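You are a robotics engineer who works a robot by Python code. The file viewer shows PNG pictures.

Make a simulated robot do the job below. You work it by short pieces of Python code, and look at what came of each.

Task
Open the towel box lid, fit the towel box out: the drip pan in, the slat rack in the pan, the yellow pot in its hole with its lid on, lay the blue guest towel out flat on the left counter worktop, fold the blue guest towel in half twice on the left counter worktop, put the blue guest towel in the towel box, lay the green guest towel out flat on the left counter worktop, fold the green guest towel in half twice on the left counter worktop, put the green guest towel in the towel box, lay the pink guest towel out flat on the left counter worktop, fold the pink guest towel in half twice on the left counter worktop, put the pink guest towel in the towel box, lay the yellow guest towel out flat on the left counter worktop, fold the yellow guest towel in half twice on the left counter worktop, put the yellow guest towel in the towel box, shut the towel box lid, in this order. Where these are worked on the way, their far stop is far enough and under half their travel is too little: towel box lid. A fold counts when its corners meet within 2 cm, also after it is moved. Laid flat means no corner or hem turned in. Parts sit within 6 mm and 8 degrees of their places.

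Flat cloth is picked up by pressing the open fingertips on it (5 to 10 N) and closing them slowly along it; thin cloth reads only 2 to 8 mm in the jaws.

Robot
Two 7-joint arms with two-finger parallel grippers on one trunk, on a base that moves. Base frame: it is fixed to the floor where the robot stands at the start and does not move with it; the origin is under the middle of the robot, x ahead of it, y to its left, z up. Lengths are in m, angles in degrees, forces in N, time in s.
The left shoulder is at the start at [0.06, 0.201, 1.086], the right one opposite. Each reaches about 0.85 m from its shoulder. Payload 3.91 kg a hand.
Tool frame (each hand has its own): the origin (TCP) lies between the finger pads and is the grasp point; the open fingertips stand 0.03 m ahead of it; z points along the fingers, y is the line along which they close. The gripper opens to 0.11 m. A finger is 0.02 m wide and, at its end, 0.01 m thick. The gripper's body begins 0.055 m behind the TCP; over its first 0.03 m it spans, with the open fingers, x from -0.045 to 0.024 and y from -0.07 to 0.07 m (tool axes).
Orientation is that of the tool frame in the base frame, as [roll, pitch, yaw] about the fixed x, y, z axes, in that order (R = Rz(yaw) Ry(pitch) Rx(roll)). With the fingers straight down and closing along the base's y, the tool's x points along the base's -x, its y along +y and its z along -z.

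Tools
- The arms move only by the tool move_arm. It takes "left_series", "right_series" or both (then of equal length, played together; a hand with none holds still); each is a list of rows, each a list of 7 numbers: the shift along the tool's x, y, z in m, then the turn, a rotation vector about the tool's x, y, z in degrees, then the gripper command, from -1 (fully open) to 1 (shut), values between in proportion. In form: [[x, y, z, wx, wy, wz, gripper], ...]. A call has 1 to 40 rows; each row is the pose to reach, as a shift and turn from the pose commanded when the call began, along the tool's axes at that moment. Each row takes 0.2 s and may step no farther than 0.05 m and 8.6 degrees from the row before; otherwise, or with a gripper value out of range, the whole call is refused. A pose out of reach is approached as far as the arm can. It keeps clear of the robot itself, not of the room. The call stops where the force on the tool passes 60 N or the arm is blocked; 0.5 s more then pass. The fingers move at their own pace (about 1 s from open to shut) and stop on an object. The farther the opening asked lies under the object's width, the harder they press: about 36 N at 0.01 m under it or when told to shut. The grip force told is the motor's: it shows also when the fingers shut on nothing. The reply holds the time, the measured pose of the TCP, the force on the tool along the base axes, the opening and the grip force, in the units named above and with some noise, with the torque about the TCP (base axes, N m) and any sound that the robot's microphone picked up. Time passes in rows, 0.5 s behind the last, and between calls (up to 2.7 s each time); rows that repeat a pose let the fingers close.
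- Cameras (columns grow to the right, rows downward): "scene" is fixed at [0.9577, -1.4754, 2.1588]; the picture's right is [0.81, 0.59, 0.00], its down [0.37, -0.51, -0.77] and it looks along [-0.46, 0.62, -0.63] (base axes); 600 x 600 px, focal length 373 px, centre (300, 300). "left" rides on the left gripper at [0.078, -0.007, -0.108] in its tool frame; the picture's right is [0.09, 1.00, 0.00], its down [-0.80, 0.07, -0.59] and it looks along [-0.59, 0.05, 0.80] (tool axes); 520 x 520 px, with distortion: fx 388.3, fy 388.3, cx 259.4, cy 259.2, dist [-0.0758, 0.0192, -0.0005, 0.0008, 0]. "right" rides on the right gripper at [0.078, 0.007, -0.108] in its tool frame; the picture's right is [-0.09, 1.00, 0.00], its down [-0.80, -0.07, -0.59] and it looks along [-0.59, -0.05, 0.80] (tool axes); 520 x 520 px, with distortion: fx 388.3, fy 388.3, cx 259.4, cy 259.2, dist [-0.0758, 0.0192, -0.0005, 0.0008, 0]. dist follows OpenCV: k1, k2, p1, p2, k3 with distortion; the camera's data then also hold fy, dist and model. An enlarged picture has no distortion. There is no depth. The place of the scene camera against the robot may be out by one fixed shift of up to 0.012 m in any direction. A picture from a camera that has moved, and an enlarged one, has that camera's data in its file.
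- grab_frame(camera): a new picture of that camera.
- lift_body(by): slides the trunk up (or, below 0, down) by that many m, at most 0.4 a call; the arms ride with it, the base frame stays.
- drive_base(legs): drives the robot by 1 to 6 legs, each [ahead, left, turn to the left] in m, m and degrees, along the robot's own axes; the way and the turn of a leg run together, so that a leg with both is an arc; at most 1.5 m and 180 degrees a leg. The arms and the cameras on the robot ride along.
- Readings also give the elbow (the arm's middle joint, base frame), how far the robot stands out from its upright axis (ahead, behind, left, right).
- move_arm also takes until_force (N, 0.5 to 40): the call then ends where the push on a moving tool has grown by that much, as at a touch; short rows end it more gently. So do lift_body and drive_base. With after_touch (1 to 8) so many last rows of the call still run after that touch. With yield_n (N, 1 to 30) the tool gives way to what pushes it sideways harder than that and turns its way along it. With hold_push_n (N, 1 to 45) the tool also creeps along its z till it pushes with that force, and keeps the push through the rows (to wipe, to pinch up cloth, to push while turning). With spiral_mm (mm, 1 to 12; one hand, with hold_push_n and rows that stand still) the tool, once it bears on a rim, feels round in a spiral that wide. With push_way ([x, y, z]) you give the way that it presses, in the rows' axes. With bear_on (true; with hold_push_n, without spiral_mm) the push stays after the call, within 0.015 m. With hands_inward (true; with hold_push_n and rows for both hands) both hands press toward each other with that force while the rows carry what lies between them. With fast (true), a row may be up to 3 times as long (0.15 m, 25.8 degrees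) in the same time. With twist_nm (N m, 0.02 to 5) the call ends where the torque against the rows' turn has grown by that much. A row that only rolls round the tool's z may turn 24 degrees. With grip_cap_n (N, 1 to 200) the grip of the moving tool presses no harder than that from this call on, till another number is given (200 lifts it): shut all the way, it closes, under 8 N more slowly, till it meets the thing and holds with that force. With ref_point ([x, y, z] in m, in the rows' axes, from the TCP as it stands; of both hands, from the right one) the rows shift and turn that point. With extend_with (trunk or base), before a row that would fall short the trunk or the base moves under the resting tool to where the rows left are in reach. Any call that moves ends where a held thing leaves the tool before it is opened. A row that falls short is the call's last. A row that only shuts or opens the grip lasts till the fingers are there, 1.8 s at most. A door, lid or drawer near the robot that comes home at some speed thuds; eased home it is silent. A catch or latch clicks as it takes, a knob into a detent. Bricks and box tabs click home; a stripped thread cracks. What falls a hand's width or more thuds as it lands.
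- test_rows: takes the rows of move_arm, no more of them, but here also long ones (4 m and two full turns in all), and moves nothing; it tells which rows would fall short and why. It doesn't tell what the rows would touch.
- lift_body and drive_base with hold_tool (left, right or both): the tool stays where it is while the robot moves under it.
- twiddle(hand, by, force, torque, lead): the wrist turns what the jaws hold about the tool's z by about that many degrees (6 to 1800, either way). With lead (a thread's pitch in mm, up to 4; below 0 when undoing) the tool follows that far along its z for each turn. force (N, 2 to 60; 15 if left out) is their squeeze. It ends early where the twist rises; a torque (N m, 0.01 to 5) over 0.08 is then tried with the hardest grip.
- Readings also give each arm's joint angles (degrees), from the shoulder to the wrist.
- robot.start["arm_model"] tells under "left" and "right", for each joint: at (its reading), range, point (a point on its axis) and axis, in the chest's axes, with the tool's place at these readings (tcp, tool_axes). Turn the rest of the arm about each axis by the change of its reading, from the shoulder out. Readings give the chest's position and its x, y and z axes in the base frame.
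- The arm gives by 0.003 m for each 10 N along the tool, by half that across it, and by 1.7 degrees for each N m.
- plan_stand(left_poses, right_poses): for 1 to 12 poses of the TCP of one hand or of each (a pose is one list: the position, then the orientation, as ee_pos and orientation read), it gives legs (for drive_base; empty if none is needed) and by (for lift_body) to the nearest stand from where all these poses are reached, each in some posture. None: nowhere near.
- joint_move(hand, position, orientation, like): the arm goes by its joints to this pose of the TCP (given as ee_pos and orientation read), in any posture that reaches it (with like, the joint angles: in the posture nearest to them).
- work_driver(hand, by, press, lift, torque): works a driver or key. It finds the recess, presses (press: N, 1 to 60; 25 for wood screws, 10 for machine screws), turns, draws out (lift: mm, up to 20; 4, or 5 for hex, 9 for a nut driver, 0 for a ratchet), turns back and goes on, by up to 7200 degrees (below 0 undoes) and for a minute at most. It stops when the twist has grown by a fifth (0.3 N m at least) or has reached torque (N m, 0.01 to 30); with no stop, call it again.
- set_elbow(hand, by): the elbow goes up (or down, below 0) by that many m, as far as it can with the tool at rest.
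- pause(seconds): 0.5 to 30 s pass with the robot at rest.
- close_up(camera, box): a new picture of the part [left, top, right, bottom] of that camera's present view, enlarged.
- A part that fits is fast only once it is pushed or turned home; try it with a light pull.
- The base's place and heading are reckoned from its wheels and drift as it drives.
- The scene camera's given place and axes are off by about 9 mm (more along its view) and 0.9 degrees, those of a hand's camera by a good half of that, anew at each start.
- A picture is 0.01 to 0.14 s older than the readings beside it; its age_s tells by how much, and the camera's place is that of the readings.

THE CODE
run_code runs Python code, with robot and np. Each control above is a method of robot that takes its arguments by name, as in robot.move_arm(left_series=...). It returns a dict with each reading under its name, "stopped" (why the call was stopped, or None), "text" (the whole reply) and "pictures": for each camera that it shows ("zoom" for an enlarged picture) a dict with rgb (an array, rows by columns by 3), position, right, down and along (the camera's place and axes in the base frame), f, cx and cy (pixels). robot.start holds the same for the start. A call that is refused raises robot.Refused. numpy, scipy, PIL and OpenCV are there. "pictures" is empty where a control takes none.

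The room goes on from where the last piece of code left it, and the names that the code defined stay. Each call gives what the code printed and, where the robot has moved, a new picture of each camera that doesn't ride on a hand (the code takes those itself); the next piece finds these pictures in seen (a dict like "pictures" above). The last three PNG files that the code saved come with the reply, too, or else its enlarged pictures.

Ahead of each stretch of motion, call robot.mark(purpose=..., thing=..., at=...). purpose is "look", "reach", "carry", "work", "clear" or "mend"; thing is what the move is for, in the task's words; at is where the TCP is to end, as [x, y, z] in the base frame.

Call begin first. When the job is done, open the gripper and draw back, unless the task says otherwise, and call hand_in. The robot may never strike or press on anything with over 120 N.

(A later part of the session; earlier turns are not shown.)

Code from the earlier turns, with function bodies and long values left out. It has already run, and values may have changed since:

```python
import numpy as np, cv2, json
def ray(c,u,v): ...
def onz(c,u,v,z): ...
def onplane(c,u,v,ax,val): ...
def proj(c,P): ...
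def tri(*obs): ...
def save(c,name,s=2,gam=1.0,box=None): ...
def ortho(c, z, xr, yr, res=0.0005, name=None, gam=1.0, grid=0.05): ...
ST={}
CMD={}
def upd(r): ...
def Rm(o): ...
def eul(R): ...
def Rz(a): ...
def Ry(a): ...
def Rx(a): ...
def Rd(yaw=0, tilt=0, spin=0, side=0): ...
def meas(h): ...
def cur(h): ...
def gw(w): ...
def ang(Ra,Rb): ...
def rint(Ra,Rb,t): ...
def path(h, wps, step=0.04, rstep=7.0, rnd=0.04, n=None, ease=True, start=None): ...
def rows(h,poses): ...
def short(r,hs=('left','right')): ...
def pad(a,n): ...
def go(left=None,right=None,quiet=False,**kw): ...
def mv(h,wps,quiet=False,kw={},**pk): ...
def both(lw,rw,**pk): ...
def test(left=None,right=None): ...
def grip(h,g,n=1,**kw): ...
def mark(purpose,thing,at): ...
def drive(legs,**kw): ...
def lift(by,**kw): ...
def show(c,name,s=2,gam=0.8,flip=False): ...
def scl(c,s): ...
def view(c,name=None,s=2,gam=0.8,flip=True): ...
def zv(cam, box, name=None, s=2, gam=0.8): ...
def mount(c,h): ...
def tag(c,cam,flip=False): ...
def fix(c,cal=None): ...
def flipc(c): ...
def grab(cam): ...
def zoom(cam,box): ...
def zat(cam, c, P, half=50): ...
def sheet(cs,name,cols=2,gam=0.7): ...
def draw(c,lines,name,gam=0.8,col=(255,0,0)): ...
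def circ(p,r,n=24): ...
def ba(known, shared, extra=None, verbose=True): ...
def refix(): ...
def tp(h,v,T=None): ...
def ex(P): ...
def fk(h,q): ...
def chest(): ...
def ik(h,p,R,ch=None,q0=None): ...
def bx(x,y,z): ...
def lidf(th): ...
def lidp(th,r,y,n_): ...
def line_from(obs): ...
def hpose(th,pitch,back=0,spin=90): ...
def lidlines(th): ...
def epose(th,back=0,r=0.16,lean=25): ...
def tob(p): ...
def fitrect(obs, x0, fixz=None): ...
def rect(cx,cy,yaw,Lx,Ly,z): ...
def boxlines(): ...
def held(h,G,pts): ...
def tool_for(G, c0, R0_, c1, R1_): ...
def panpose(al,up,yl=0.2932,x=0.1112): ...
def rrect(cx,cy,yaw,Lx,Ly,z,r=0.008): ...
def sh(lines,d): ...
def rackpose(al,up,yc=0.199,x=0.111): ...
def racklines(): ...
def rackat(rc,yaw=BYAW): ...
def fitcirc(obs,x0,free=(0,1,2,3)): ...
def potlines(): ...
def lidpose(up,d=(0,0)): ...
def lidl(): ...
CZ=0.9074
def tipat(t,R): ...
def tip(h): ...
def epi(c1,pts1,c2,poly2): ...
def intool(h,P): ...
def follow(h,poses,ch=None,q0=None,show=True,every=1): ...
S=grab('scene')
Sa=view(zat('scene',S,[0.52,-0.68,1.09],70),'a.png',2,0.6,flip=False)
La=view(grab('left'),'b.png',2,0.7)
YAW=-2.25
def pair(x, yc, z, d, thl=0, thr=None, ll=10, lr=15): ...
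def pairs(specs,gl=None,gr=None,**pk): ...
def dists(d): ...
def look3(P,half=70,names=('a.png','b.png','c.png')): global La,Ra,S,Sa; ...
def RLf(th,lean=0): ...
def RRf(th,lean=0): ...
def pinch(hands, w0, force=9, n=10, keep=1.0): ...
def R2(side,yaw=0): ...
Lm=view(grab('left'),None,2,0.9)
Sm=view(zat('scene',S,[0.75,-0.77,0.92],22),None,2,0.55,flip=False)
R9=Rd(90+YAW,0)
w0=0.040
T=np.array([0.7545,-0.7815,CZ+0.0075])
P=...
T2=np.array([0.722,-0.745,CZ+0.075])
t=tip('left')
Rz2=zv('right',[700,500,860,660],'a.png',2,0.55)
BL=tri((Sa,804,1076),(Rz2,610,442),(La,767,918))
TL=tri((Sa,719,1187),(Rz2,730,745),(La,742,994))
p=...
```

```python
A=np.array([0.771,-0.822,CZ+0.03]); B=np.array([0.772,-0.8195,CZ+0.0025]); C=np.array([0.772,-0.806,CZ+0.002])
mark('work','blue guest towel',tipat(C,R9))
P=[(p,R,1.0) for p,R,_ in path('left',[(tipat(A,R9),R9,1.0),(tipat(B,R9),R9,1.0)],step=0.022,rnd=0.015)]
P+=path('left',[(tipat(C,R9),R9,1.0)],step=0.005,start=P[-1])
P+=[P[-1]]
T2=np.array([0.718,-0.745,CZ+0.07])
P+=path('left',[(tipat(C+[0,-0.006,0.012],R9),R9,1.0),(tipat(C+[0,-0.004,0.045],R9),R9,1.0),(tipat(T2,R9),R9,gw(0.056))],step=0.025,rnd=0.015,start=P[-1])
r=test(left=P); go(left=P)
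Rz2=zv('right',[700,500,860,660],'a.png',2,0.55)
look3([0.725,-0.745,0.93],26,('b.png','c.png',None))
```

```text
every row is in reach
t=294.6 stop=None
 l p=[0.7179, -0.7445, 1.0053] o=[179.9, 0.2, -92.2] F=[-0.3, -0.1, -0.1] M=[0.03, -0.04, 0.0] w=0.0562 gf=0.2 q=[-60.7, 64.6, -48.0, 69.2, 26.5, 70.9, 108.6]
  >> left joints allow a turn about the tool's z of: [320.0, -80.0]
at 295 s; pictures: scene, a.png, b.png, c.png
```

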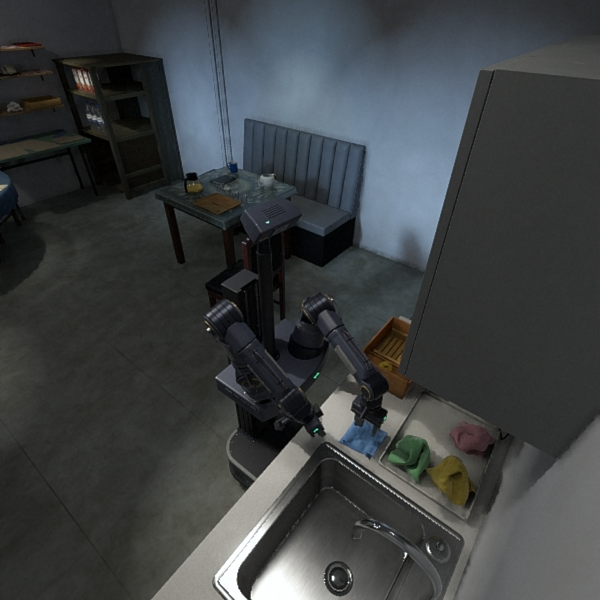

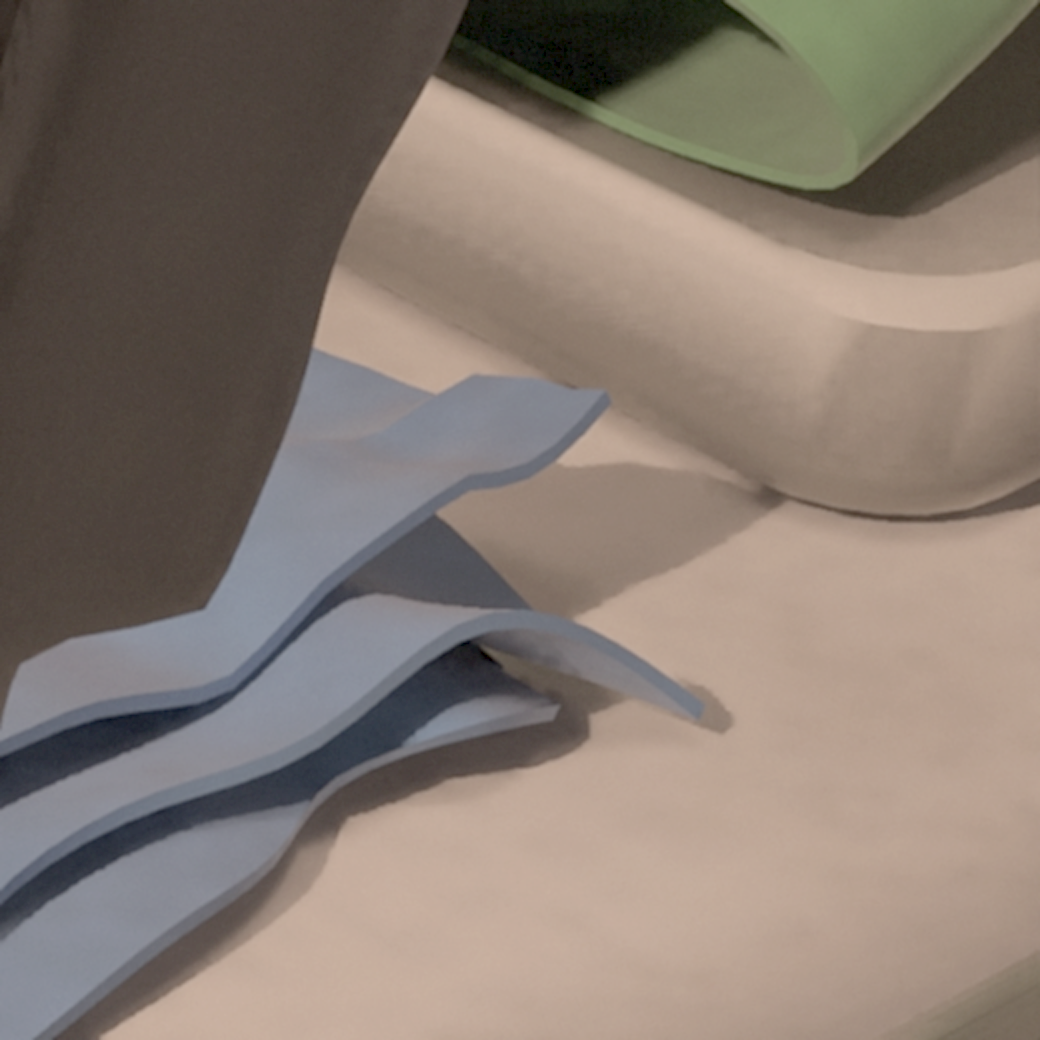

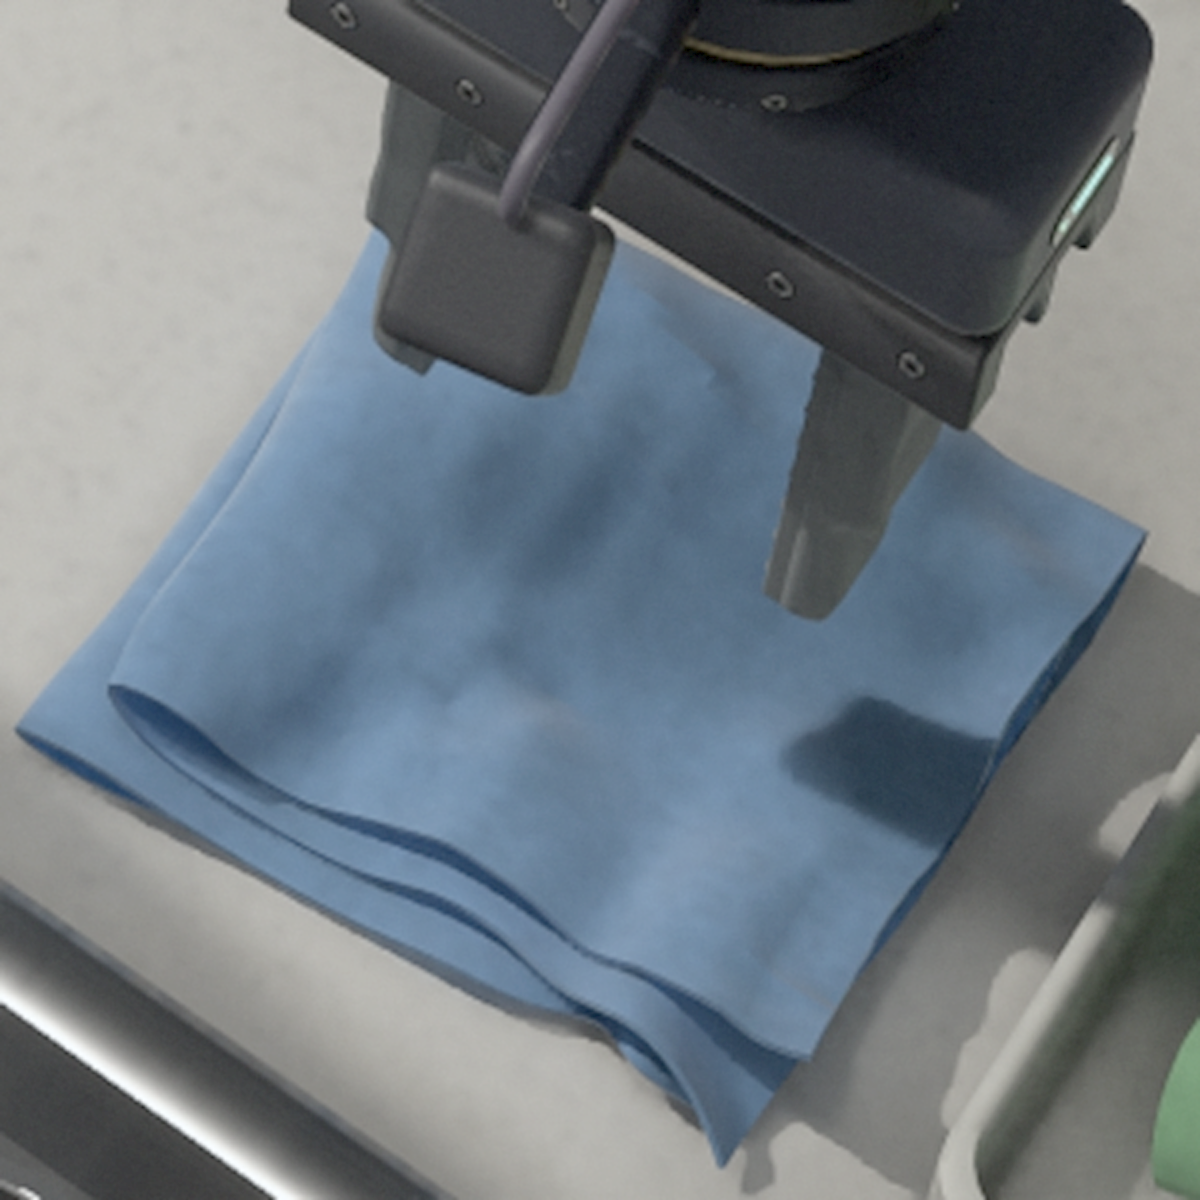

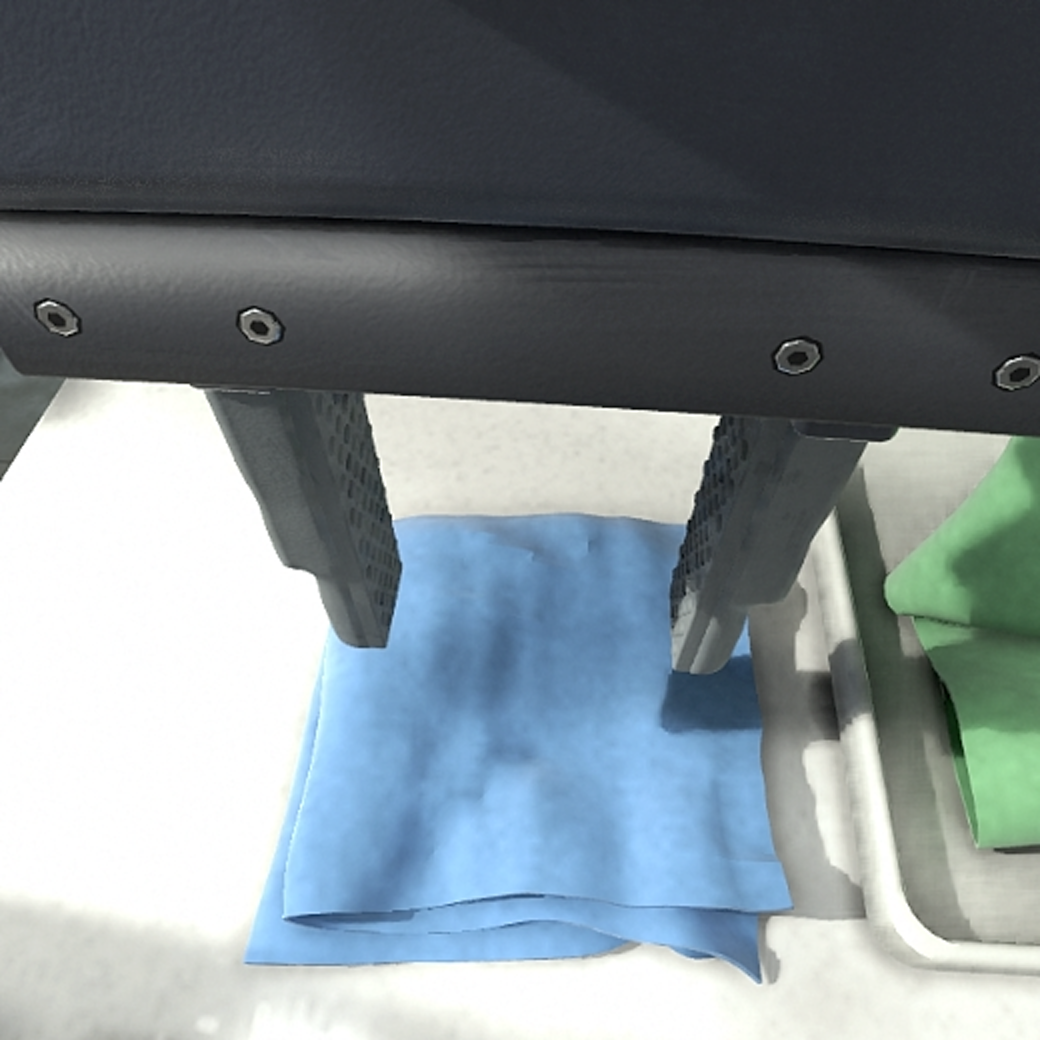

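```python
import inspect
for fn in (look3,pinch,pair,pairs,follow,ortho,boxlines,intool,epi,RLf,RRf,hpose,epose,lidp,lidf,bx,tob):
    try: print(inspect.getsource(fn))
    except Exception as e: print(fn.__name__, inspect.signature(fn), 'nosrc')
look3([0.718,-0.74,CZ],45)
print(ST['text'] if 'text' in ST else ST)
```

```text
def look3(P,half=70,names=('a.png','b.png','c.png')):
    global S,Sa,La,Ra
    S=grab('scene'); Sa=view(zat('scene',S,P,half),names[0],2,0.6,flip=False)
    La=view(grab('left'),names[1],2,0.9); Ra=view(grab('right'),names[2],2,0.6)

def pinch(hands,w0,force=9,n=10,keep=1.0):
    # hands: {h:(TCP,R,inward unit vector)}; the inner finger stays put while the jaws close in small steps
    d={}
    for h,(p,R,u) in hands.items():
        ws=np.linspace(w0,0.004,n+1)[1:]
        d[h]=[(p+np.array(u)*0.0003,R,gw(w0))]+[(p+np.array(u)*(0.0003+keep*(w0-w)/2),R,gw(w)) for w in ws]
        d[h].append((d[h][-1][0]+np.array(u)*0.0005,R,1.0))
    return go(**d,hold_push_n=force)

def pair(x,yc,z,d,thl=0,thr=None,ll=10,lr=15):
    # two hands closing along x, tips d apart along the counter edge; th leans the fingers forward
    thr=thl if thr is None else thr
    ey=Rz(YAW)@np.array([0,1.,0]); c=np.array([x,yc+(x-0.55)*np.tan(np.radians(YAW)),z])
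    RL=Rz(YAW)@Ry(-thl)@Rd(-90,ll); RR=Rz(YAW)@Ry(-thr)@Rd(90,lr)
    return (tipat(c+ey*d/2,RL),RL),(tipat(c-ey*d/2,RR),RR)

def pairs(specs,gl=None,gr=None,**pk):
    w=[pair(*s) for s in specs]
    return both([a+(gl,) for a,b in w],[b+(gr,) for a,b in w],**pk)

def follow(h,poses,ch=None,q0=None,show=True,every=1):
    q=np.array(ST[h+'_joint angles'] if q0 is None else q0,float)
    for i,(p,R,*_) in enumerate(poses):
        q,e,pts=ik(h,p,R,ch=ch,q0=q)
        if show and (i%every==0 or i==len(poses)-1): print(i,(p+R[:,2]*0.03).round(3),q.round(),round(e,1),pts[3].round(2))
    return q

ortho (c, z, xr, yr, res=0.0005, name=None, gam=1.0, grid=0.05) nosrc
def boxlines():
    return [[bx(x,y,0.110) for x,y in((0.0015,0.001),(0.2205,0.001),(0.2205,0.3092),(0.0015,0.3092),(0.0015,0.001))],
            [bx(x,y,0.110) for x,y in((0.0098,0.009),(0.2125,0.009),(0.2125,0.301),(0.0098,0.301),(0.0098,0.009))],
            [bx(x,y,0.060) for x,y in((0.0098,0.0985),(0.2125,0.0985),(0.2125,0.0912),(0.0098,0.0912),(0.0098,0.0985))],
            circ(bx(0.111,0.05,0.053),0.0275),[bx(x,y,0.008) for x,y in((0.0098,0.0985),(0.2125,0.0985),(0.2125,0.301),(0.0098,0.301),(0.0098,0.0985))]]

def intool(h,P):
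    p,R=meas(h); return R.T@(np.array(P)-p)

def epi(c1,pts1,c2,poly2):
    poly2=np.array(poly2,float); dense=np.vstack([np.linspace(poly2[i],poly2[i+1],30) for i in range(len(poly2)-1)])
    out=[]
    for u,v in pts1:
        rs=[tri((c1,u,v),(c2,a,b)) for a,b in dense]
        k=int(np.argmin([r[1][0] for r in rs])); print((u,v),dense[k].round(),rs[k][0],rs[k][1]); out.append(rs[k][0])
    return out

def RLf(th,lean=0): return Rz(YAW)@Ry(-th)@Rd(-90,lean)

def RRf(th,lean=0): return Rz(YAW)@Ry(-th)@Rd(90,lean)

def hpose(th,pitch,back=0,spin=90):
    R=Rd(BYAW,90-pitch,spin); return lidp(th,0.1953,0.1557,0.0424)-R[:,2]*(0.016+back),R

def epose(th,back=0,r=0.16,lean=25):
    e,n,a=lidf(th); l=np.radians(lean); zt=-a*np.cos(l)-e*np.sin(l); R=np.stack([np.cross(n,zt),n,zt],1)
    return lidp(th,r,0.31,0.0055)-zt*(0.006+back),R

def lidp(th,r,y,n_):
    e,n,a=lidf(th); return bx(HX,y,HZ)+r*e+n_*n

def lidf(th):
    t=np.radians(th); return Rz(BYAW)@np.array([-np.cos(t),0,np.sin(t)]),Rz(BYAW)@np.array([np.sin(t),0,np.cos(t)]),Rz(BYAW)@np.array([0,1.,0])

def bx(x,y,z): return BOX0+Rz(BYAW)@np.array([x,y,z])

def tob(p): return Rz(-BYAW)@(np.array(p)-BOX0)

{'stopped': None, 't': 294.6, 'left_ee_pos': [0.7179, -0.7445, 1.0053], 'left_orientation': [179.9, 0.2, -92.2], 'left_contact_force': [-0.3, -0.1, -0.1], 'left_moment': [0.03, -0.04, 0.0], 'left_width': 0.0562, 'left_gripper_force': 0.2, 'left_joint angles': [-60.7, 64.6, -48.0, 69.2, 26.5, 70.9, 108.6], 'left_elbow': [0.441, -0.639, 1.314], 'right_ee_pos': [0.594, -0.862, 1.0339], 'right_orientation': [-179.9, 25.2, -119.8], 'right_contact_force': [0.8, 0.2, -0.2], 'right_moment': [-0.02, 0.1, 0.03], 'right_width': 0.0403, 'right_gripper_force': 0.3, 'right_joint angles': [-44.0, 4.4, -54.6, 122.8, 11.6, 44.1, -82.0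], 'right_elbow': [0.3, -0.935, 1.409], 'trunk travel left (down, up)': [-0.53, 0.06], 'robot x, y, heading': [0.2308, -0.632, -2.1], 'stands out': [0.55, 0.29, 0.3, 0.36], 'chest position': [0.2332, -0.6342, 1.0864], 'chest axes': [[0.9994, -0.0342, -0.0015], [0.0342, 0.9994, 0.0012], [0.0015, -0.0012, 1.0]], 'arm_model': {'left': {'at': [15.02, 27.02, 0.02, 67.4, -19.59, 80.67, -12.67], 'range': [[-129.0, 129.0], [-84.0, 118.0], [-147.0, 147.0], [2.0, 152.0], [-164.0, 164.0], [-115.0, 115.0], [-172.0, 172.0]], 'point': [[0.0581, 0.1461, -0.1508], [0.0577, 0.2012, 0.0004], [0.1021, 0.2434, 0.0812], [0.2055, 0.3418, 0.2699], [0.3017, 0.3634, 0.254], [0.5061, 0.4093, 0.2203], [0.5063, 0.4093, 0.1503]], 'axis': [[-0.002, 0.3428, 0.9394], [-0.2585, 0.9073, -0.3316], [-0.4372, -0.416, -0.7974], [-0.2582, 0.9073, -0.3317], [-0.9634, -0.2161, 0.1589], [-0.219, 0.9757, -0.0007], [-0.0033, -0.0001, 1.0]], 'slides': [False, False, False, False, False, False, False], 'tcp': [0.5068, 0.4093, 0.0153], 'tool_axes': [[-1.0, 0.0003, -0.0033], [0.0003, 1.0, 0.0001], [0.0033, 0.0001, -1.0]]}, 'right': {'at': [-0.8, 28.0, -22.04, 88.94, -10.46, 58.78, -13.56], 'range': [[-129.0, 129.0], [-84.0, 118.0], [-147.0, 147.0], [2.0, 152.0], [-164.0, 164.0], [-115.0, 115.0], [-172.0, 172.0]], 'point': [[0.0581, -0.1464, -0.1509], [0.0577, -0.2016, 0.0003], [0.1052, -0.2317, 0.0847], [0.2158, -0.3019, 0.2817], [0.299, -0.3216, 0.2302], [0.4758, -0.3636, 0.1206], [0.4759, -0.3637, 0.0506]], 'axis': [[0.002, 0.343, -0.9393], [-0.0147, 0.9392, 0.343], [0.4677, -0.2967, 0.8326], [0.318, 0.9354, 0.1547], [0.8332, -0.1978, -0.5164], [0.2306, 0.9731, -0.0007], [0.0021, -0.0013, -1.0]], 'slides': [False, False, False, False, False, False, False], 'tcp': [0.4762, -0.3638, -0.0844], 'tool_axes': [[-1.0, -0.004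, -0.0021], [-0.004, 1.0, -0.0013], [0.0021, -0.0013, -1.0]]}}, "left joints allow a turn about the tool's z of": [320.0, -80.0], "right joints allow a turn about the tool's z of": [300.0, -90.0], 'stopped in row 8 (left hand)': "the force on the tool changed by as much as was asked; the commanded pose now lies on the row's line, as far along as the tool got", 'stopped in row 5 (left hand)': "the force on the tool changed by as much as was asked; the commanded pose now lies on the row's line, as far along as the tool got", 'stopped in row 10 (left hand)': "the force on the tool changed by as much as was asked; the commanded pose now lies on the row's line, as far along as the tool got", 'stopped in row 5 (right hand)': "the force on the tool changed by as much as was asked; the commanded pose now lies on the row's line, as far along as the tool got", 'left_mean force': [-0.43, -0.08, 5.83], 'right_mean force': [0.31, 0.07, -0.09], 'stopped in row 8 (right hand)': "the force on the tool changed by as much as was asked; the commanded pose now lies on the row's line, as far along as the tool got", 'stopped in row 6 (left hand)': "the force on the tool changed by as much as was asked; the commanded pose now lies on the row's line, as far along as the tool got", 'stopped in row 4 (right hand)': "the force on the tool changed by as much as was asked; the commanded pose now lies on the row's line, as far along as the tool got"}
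at 295 s; pictures: a.png, b.png, c.png
```

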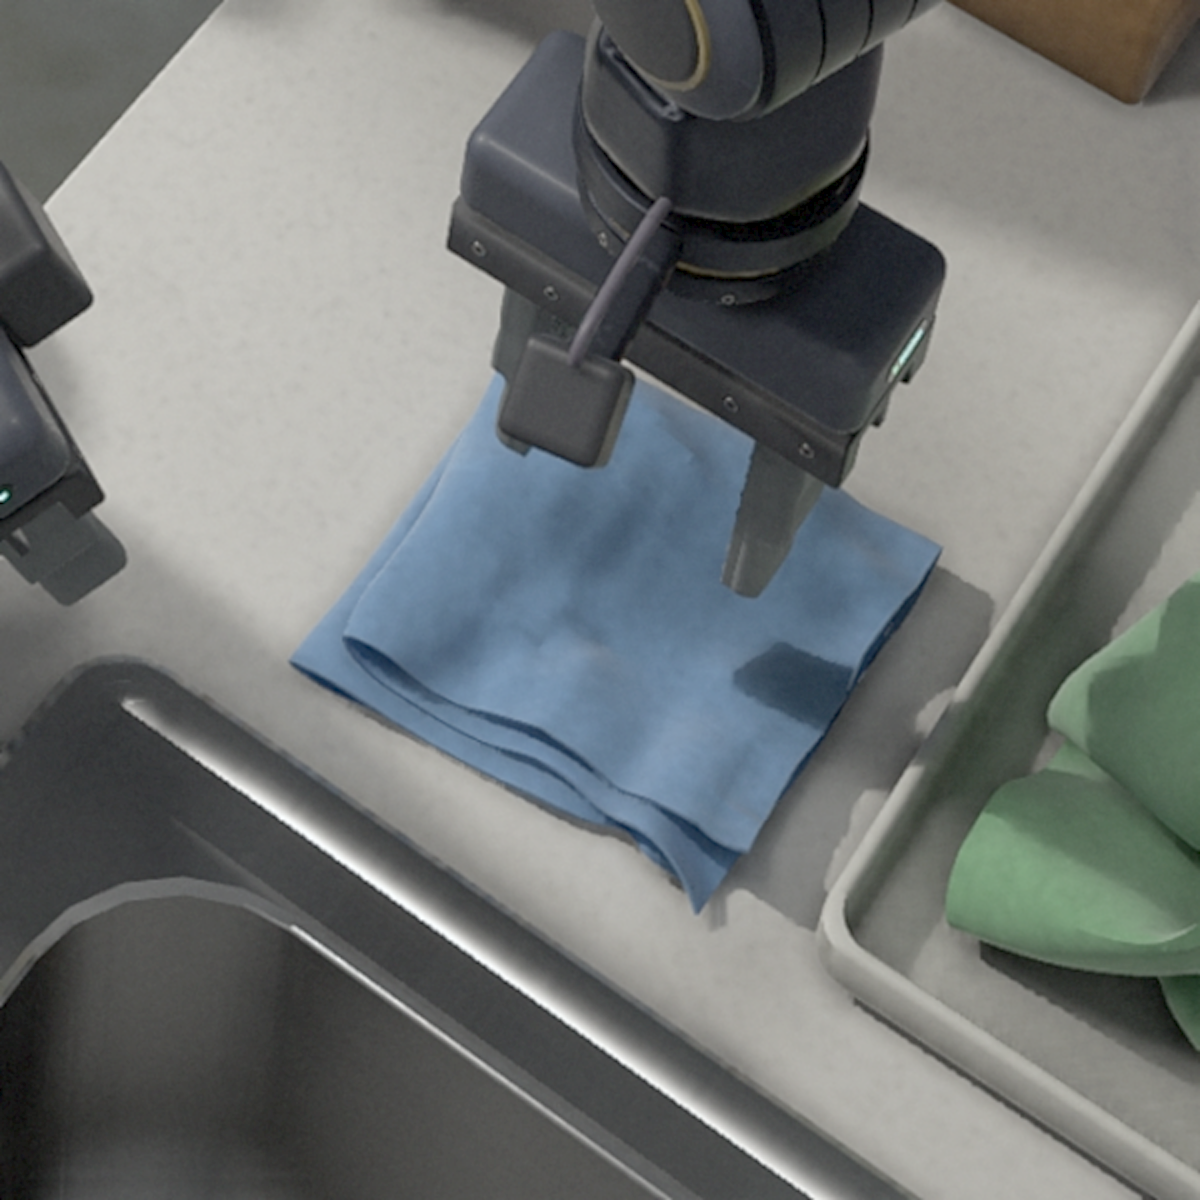

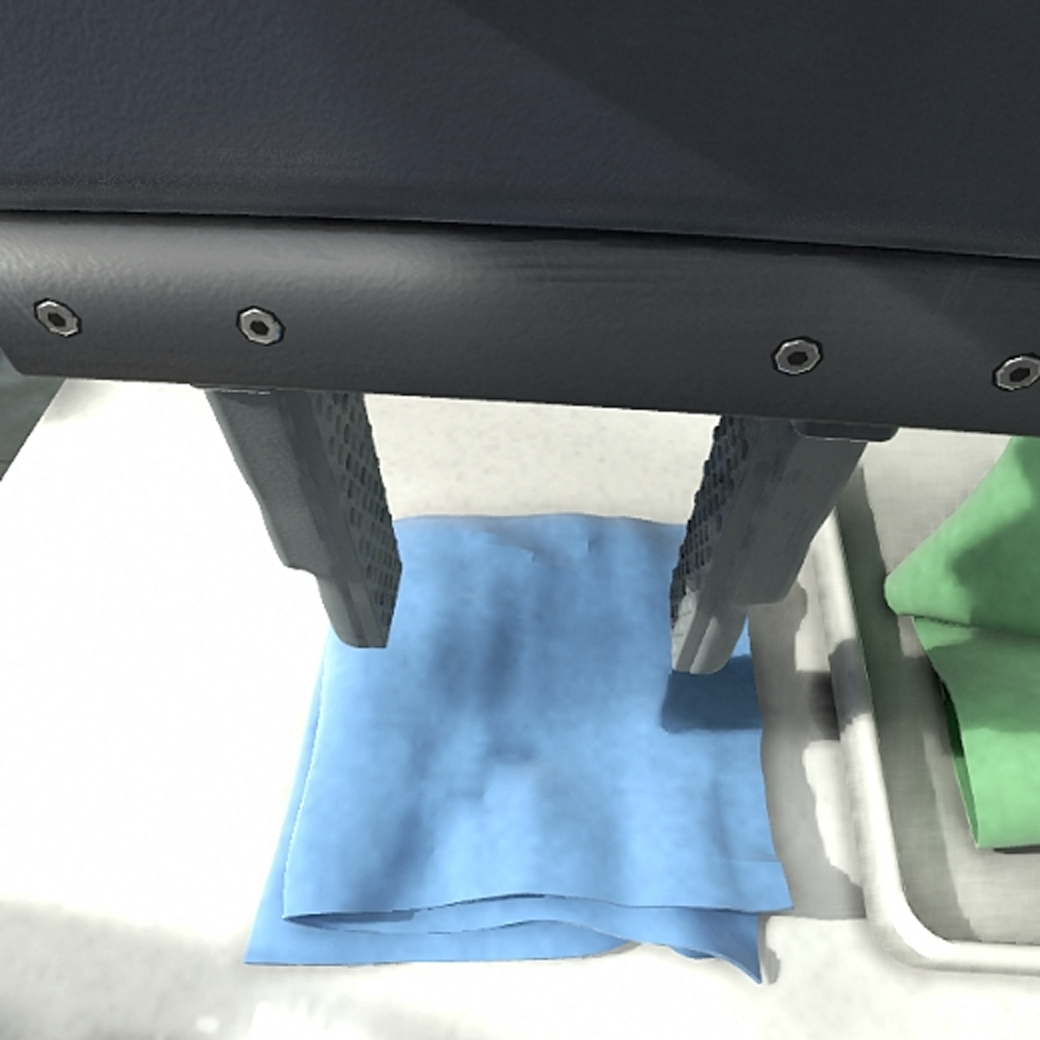

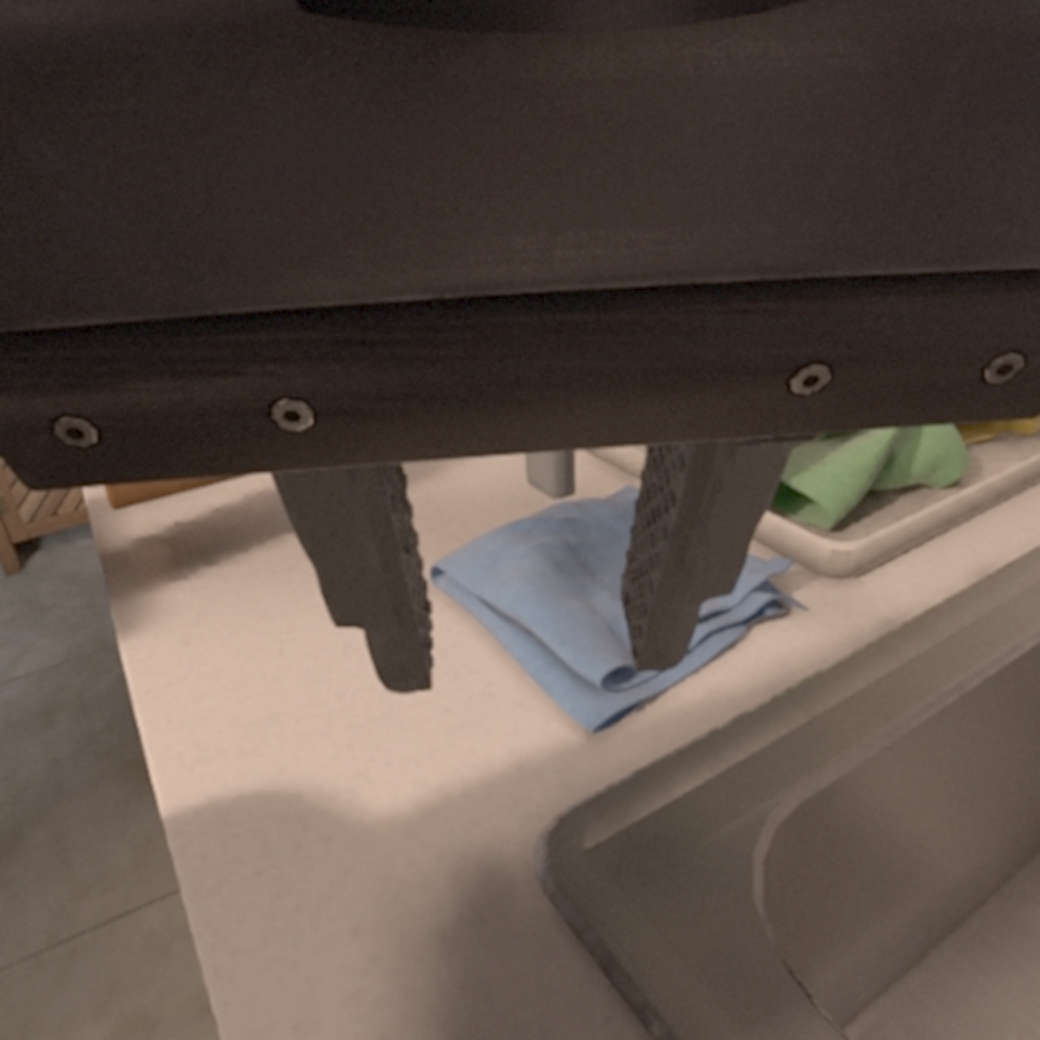

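```python
Zr=zv('right',[690,510,870,690],'c.png',2,0.7)
Zl=zv('left',[640,840,840,1040],'b.png',2,1.0)
Zs=view(zat('scene',S,[0.775,-0.795,CZ+0.005],20),'a.png',2,0.6,flip=False)
print(Zr['rgb'].shape,Zl['rgb'].shape,Zs['rgb'].shape)
```

```text
(1040, 1040, 3) (1040, 1040, 3) (1200, 1200, 3)
at 295 s; pictures: c.png, b.png, a.png
```

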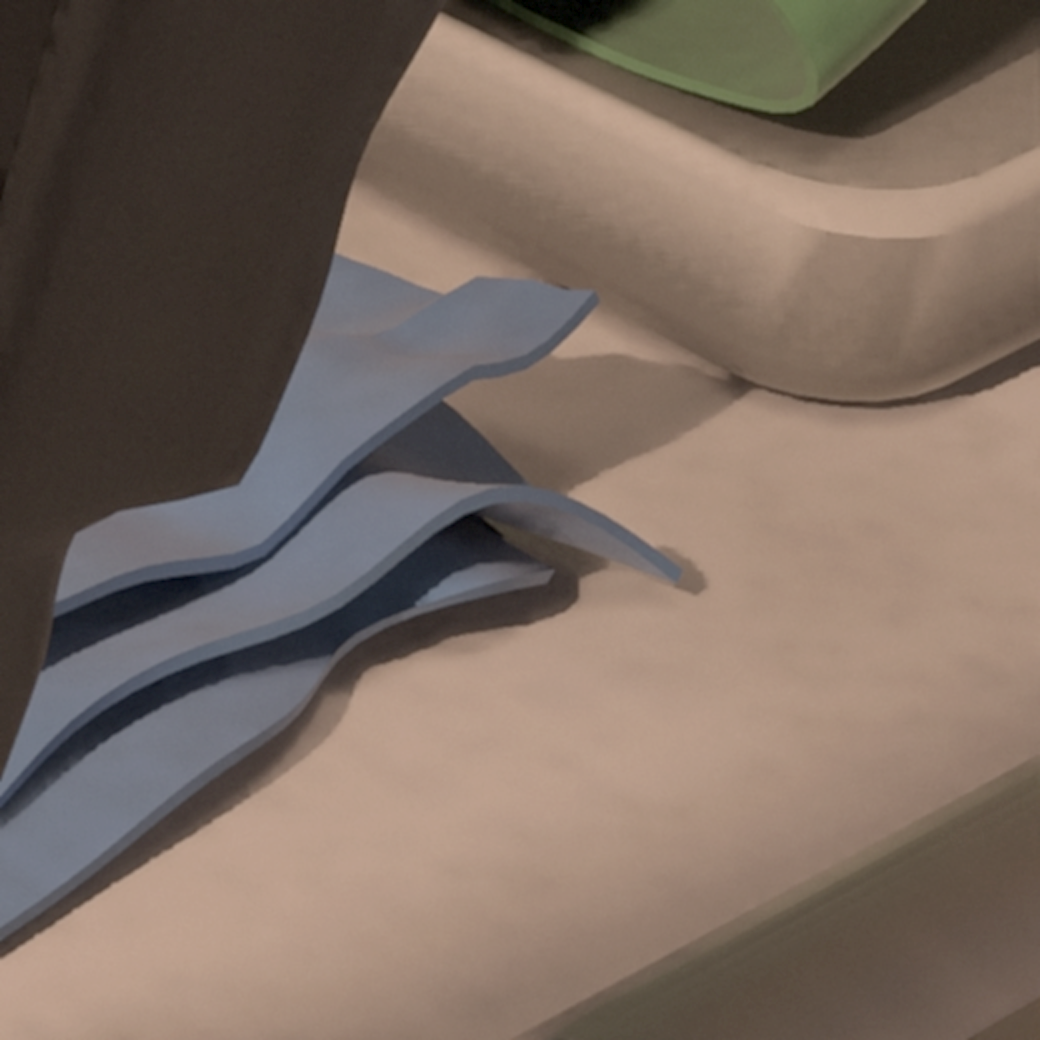

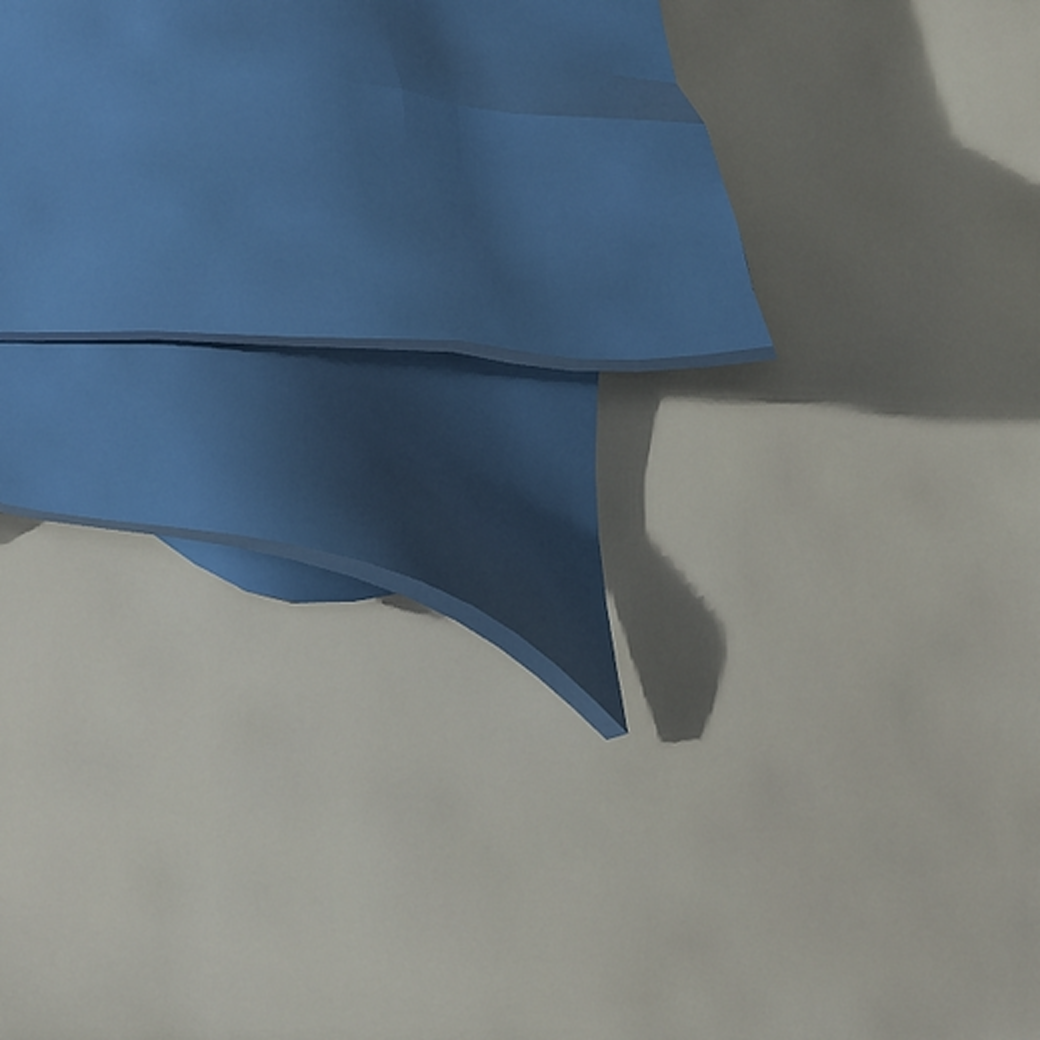

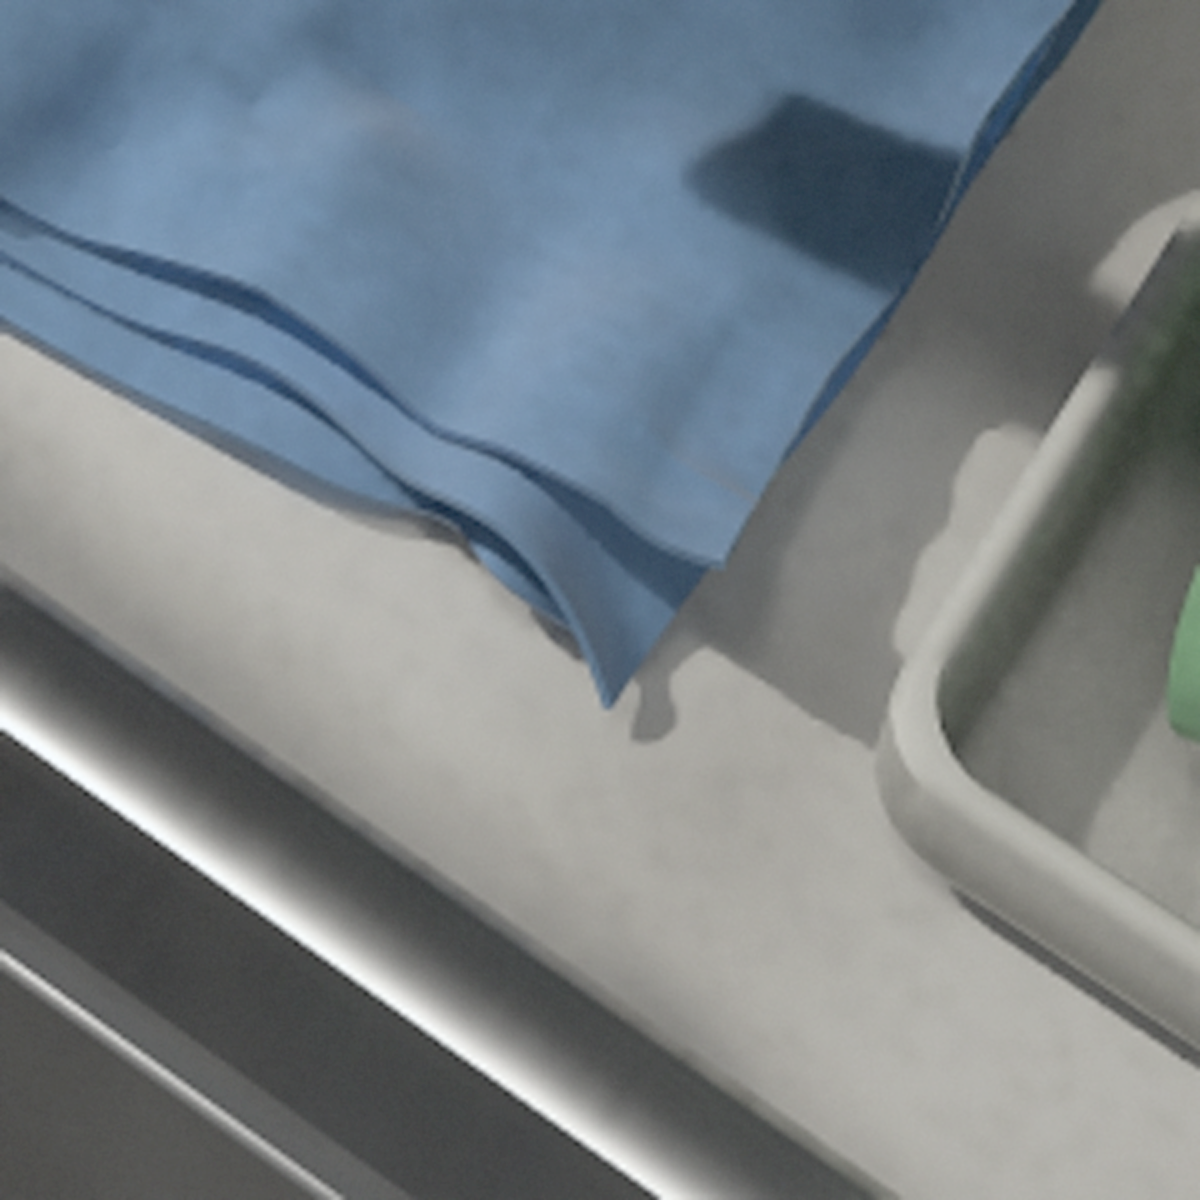

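```python
A,ea=tri((Zr,596,296),(Zl,773,353)); B,eb=tri((Zr,680,577),(Zl,618,736))
print(A,ea,B,eb,A-B,np.linalg.norm(A-B))
A2,ea=tri((Zs,723,565),(Zr,596,296),(Zl,773,353)); B2,eb=tri((Zs,608,708),(Zr,680,577),(Zl,618,736))
print(A2,ea,B2,eb,A2-B2,np.linalg.norm(A2-B2))
for z in (0.002,0.004,0.006): C=onz(Zr,552,576,B[2]-0.002+z-0.002); print(C,np.linalg.norm(A-C),np.linalg.norm(B-C))
```

```text
[ 0.7773 -0.7902  0.9305] [0.0001, 0.0001] [ 0.7726 -0.8038  0.9143] [0.0002, 0.0002] [0.0047 0.0137 0.0162] 0.02168628376860372
[ 0.7834 -0.7878  0.9237] [0.0036, 0.003, 0.0039] [ 0.7784 -0.802   0.9074] [0.0036, 0.0029, 0.004] [0.005  0.0143 0.0163] 0.022200315219454786
[ 0.768  -0.7965  0.9123] 0.021386515463573143 0.008915064341501959
[ 0.7655 -0.7982  0.9143] 0.021570801189572393 0.009099835134200186
[ 0.763  -0.7999  0.9163] 0.022342350863138204 0.010587746907215022
at 295 s; pictures: none, as the robot has not moved
```

```python
print([onz(Zr,260,555,z).round(4) for z in (0.917,0.92,0.923)])
Rt=Rd(90+YAW,0,0,5)
T=np.array([0.7583,-0.7855,CZ+0.032])
mark('mend','blue guest towel',tipat(T,Rt))
r=mv('left',[(tipat(T,Rt),Rt,gw(0.03))])
La=view(grab('left'),None,2,0.9)
Zl=zv('left',[400,520,760,880],'b.png',2,1.0)
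Zr=zv('right',[640,440,900,700],'c.png',2,0.7)
```

```text
[array([ 0.7475, -0.7857,  0.917 ]), array([ 0.744 , -0.7884,  0.92  ]), array([ 0.7405, -0.7912,  0.923 ])]
t=295.9 stop=None
 l p=[0.7604, -0.7852, 0.9664] o=[174.7, 0.6, -92.2] F=[-0.4, 0.0, 0.3] M=[0.02, -0.05, 0.01] w=0.0302 gf=0.1 q=[-49.9, 77.7, -44.1, 44.9, 28.5, 82.2, 113.5]
  >> left joints allow a turn about the tool's z of: [310.0, -60.0]
at 296 s; pictures: scene, b.png, c.png
```

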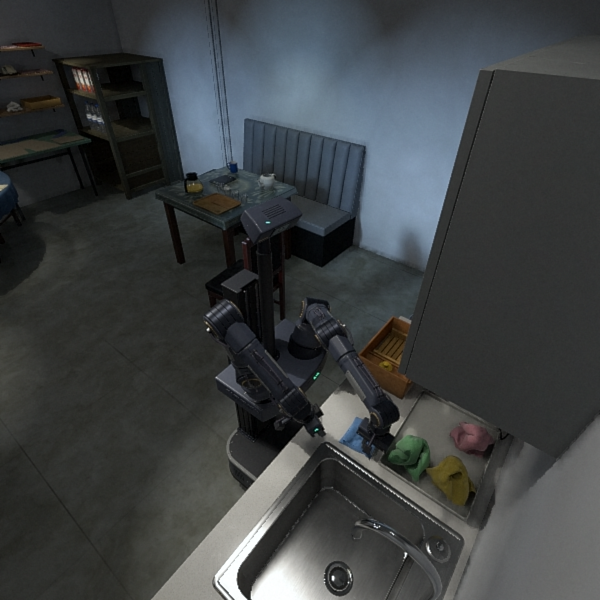

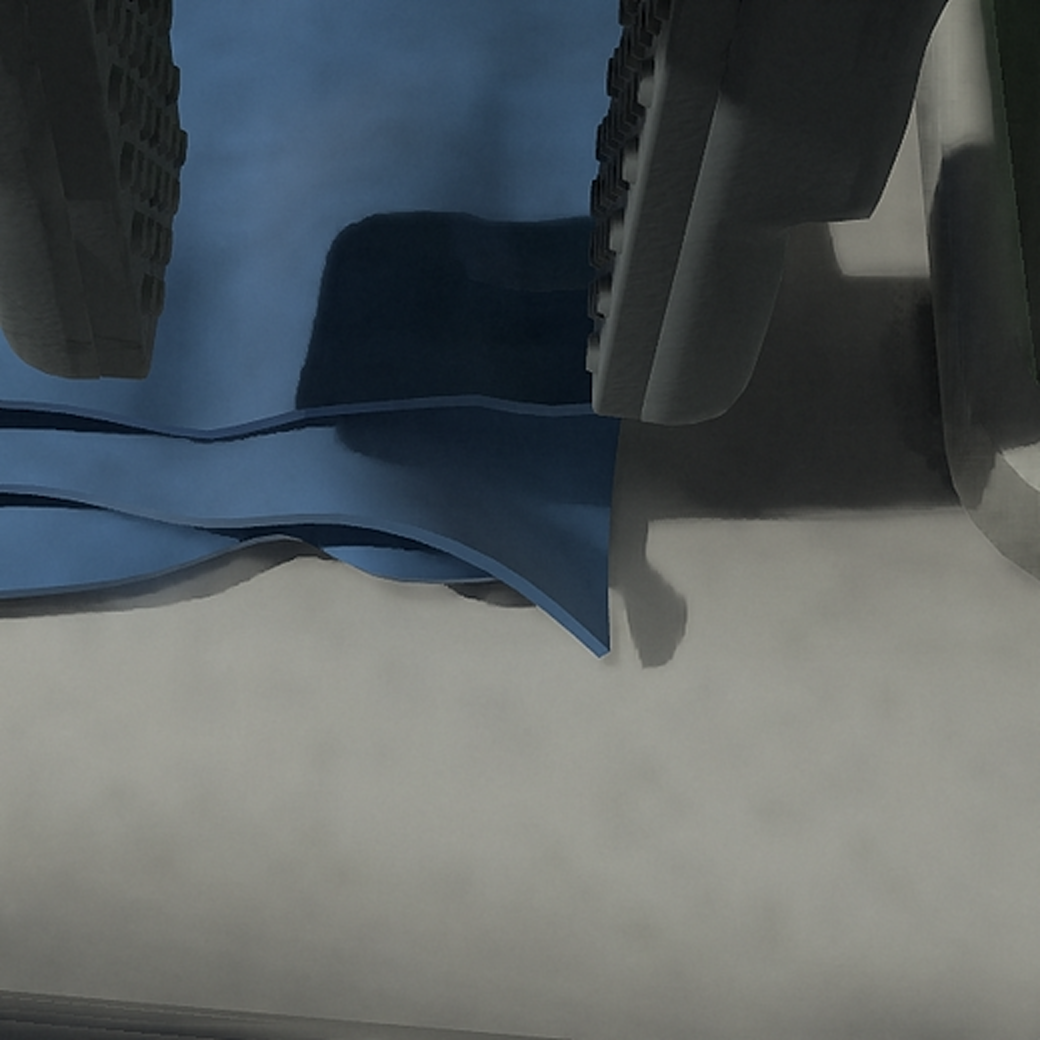

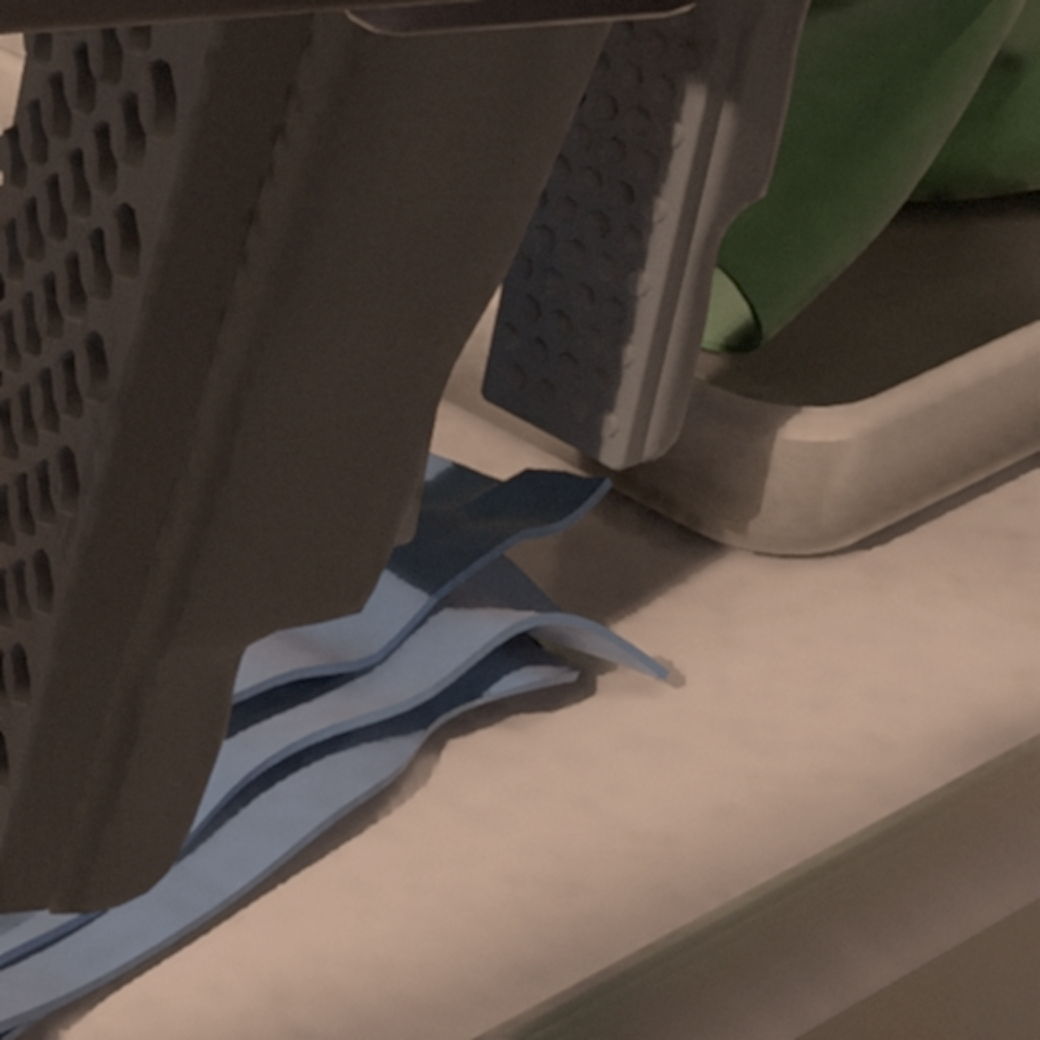

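```python
F,e=tri((Zl,596,413),(Zr,615,467)); print(F,e,F-A, proj(Zr,A),proj(Zl,A), tip('left'))
print(tri((Zl,205,437),(Zr,372,664)))
```

```text
[ 0.7723 -0.7949  0.9358] [0.0007, 0.0007] [-0.005  -0.0047  0.0054] [608.0461 480.8809] [661.4827 378.7929] [ 0.7576 -0.7848  0.9365]
(array([ 0.7423, -0.7898,  0.9207]), [0.0004, 0.0004])
at 296 s; pictures: none, as the robot has not moved
```

```python
T=np.array([0.7598,-0.7855,CZ+0.0095])
mark('mend','blue guest towel',tipat(T,Rt))
r=mv('left',[(tipat([0.7595,-0.7855,CZ+0.027],Rt),Rt),(tipat(T,Rt),Rt)],step=0.012,rnd=0)
Zl=zv('left',[400,520,760,880],'b.png',2,0.9)
Zr=zv('right',[640,440,900,700],'c.png',2,0.7)
```

```text
t=296.9 stop=None
 l p=[0.7623, -0.7856, 0.9446] o=[174.7, 0.5, -92.3] F=[-0.4, -0.1, 0.4] M=[0.03, -0.04, 0.0] w=0.0302 gf=0.1 q=[-49.3, 79.4, -43.4, 45.4, 28.7, 79.8, 113.1]
  >> left joints allow a turn about the tool's z of: [310.0, -60.0]
at 297 s; pictures: scene, b.png, c.png
```

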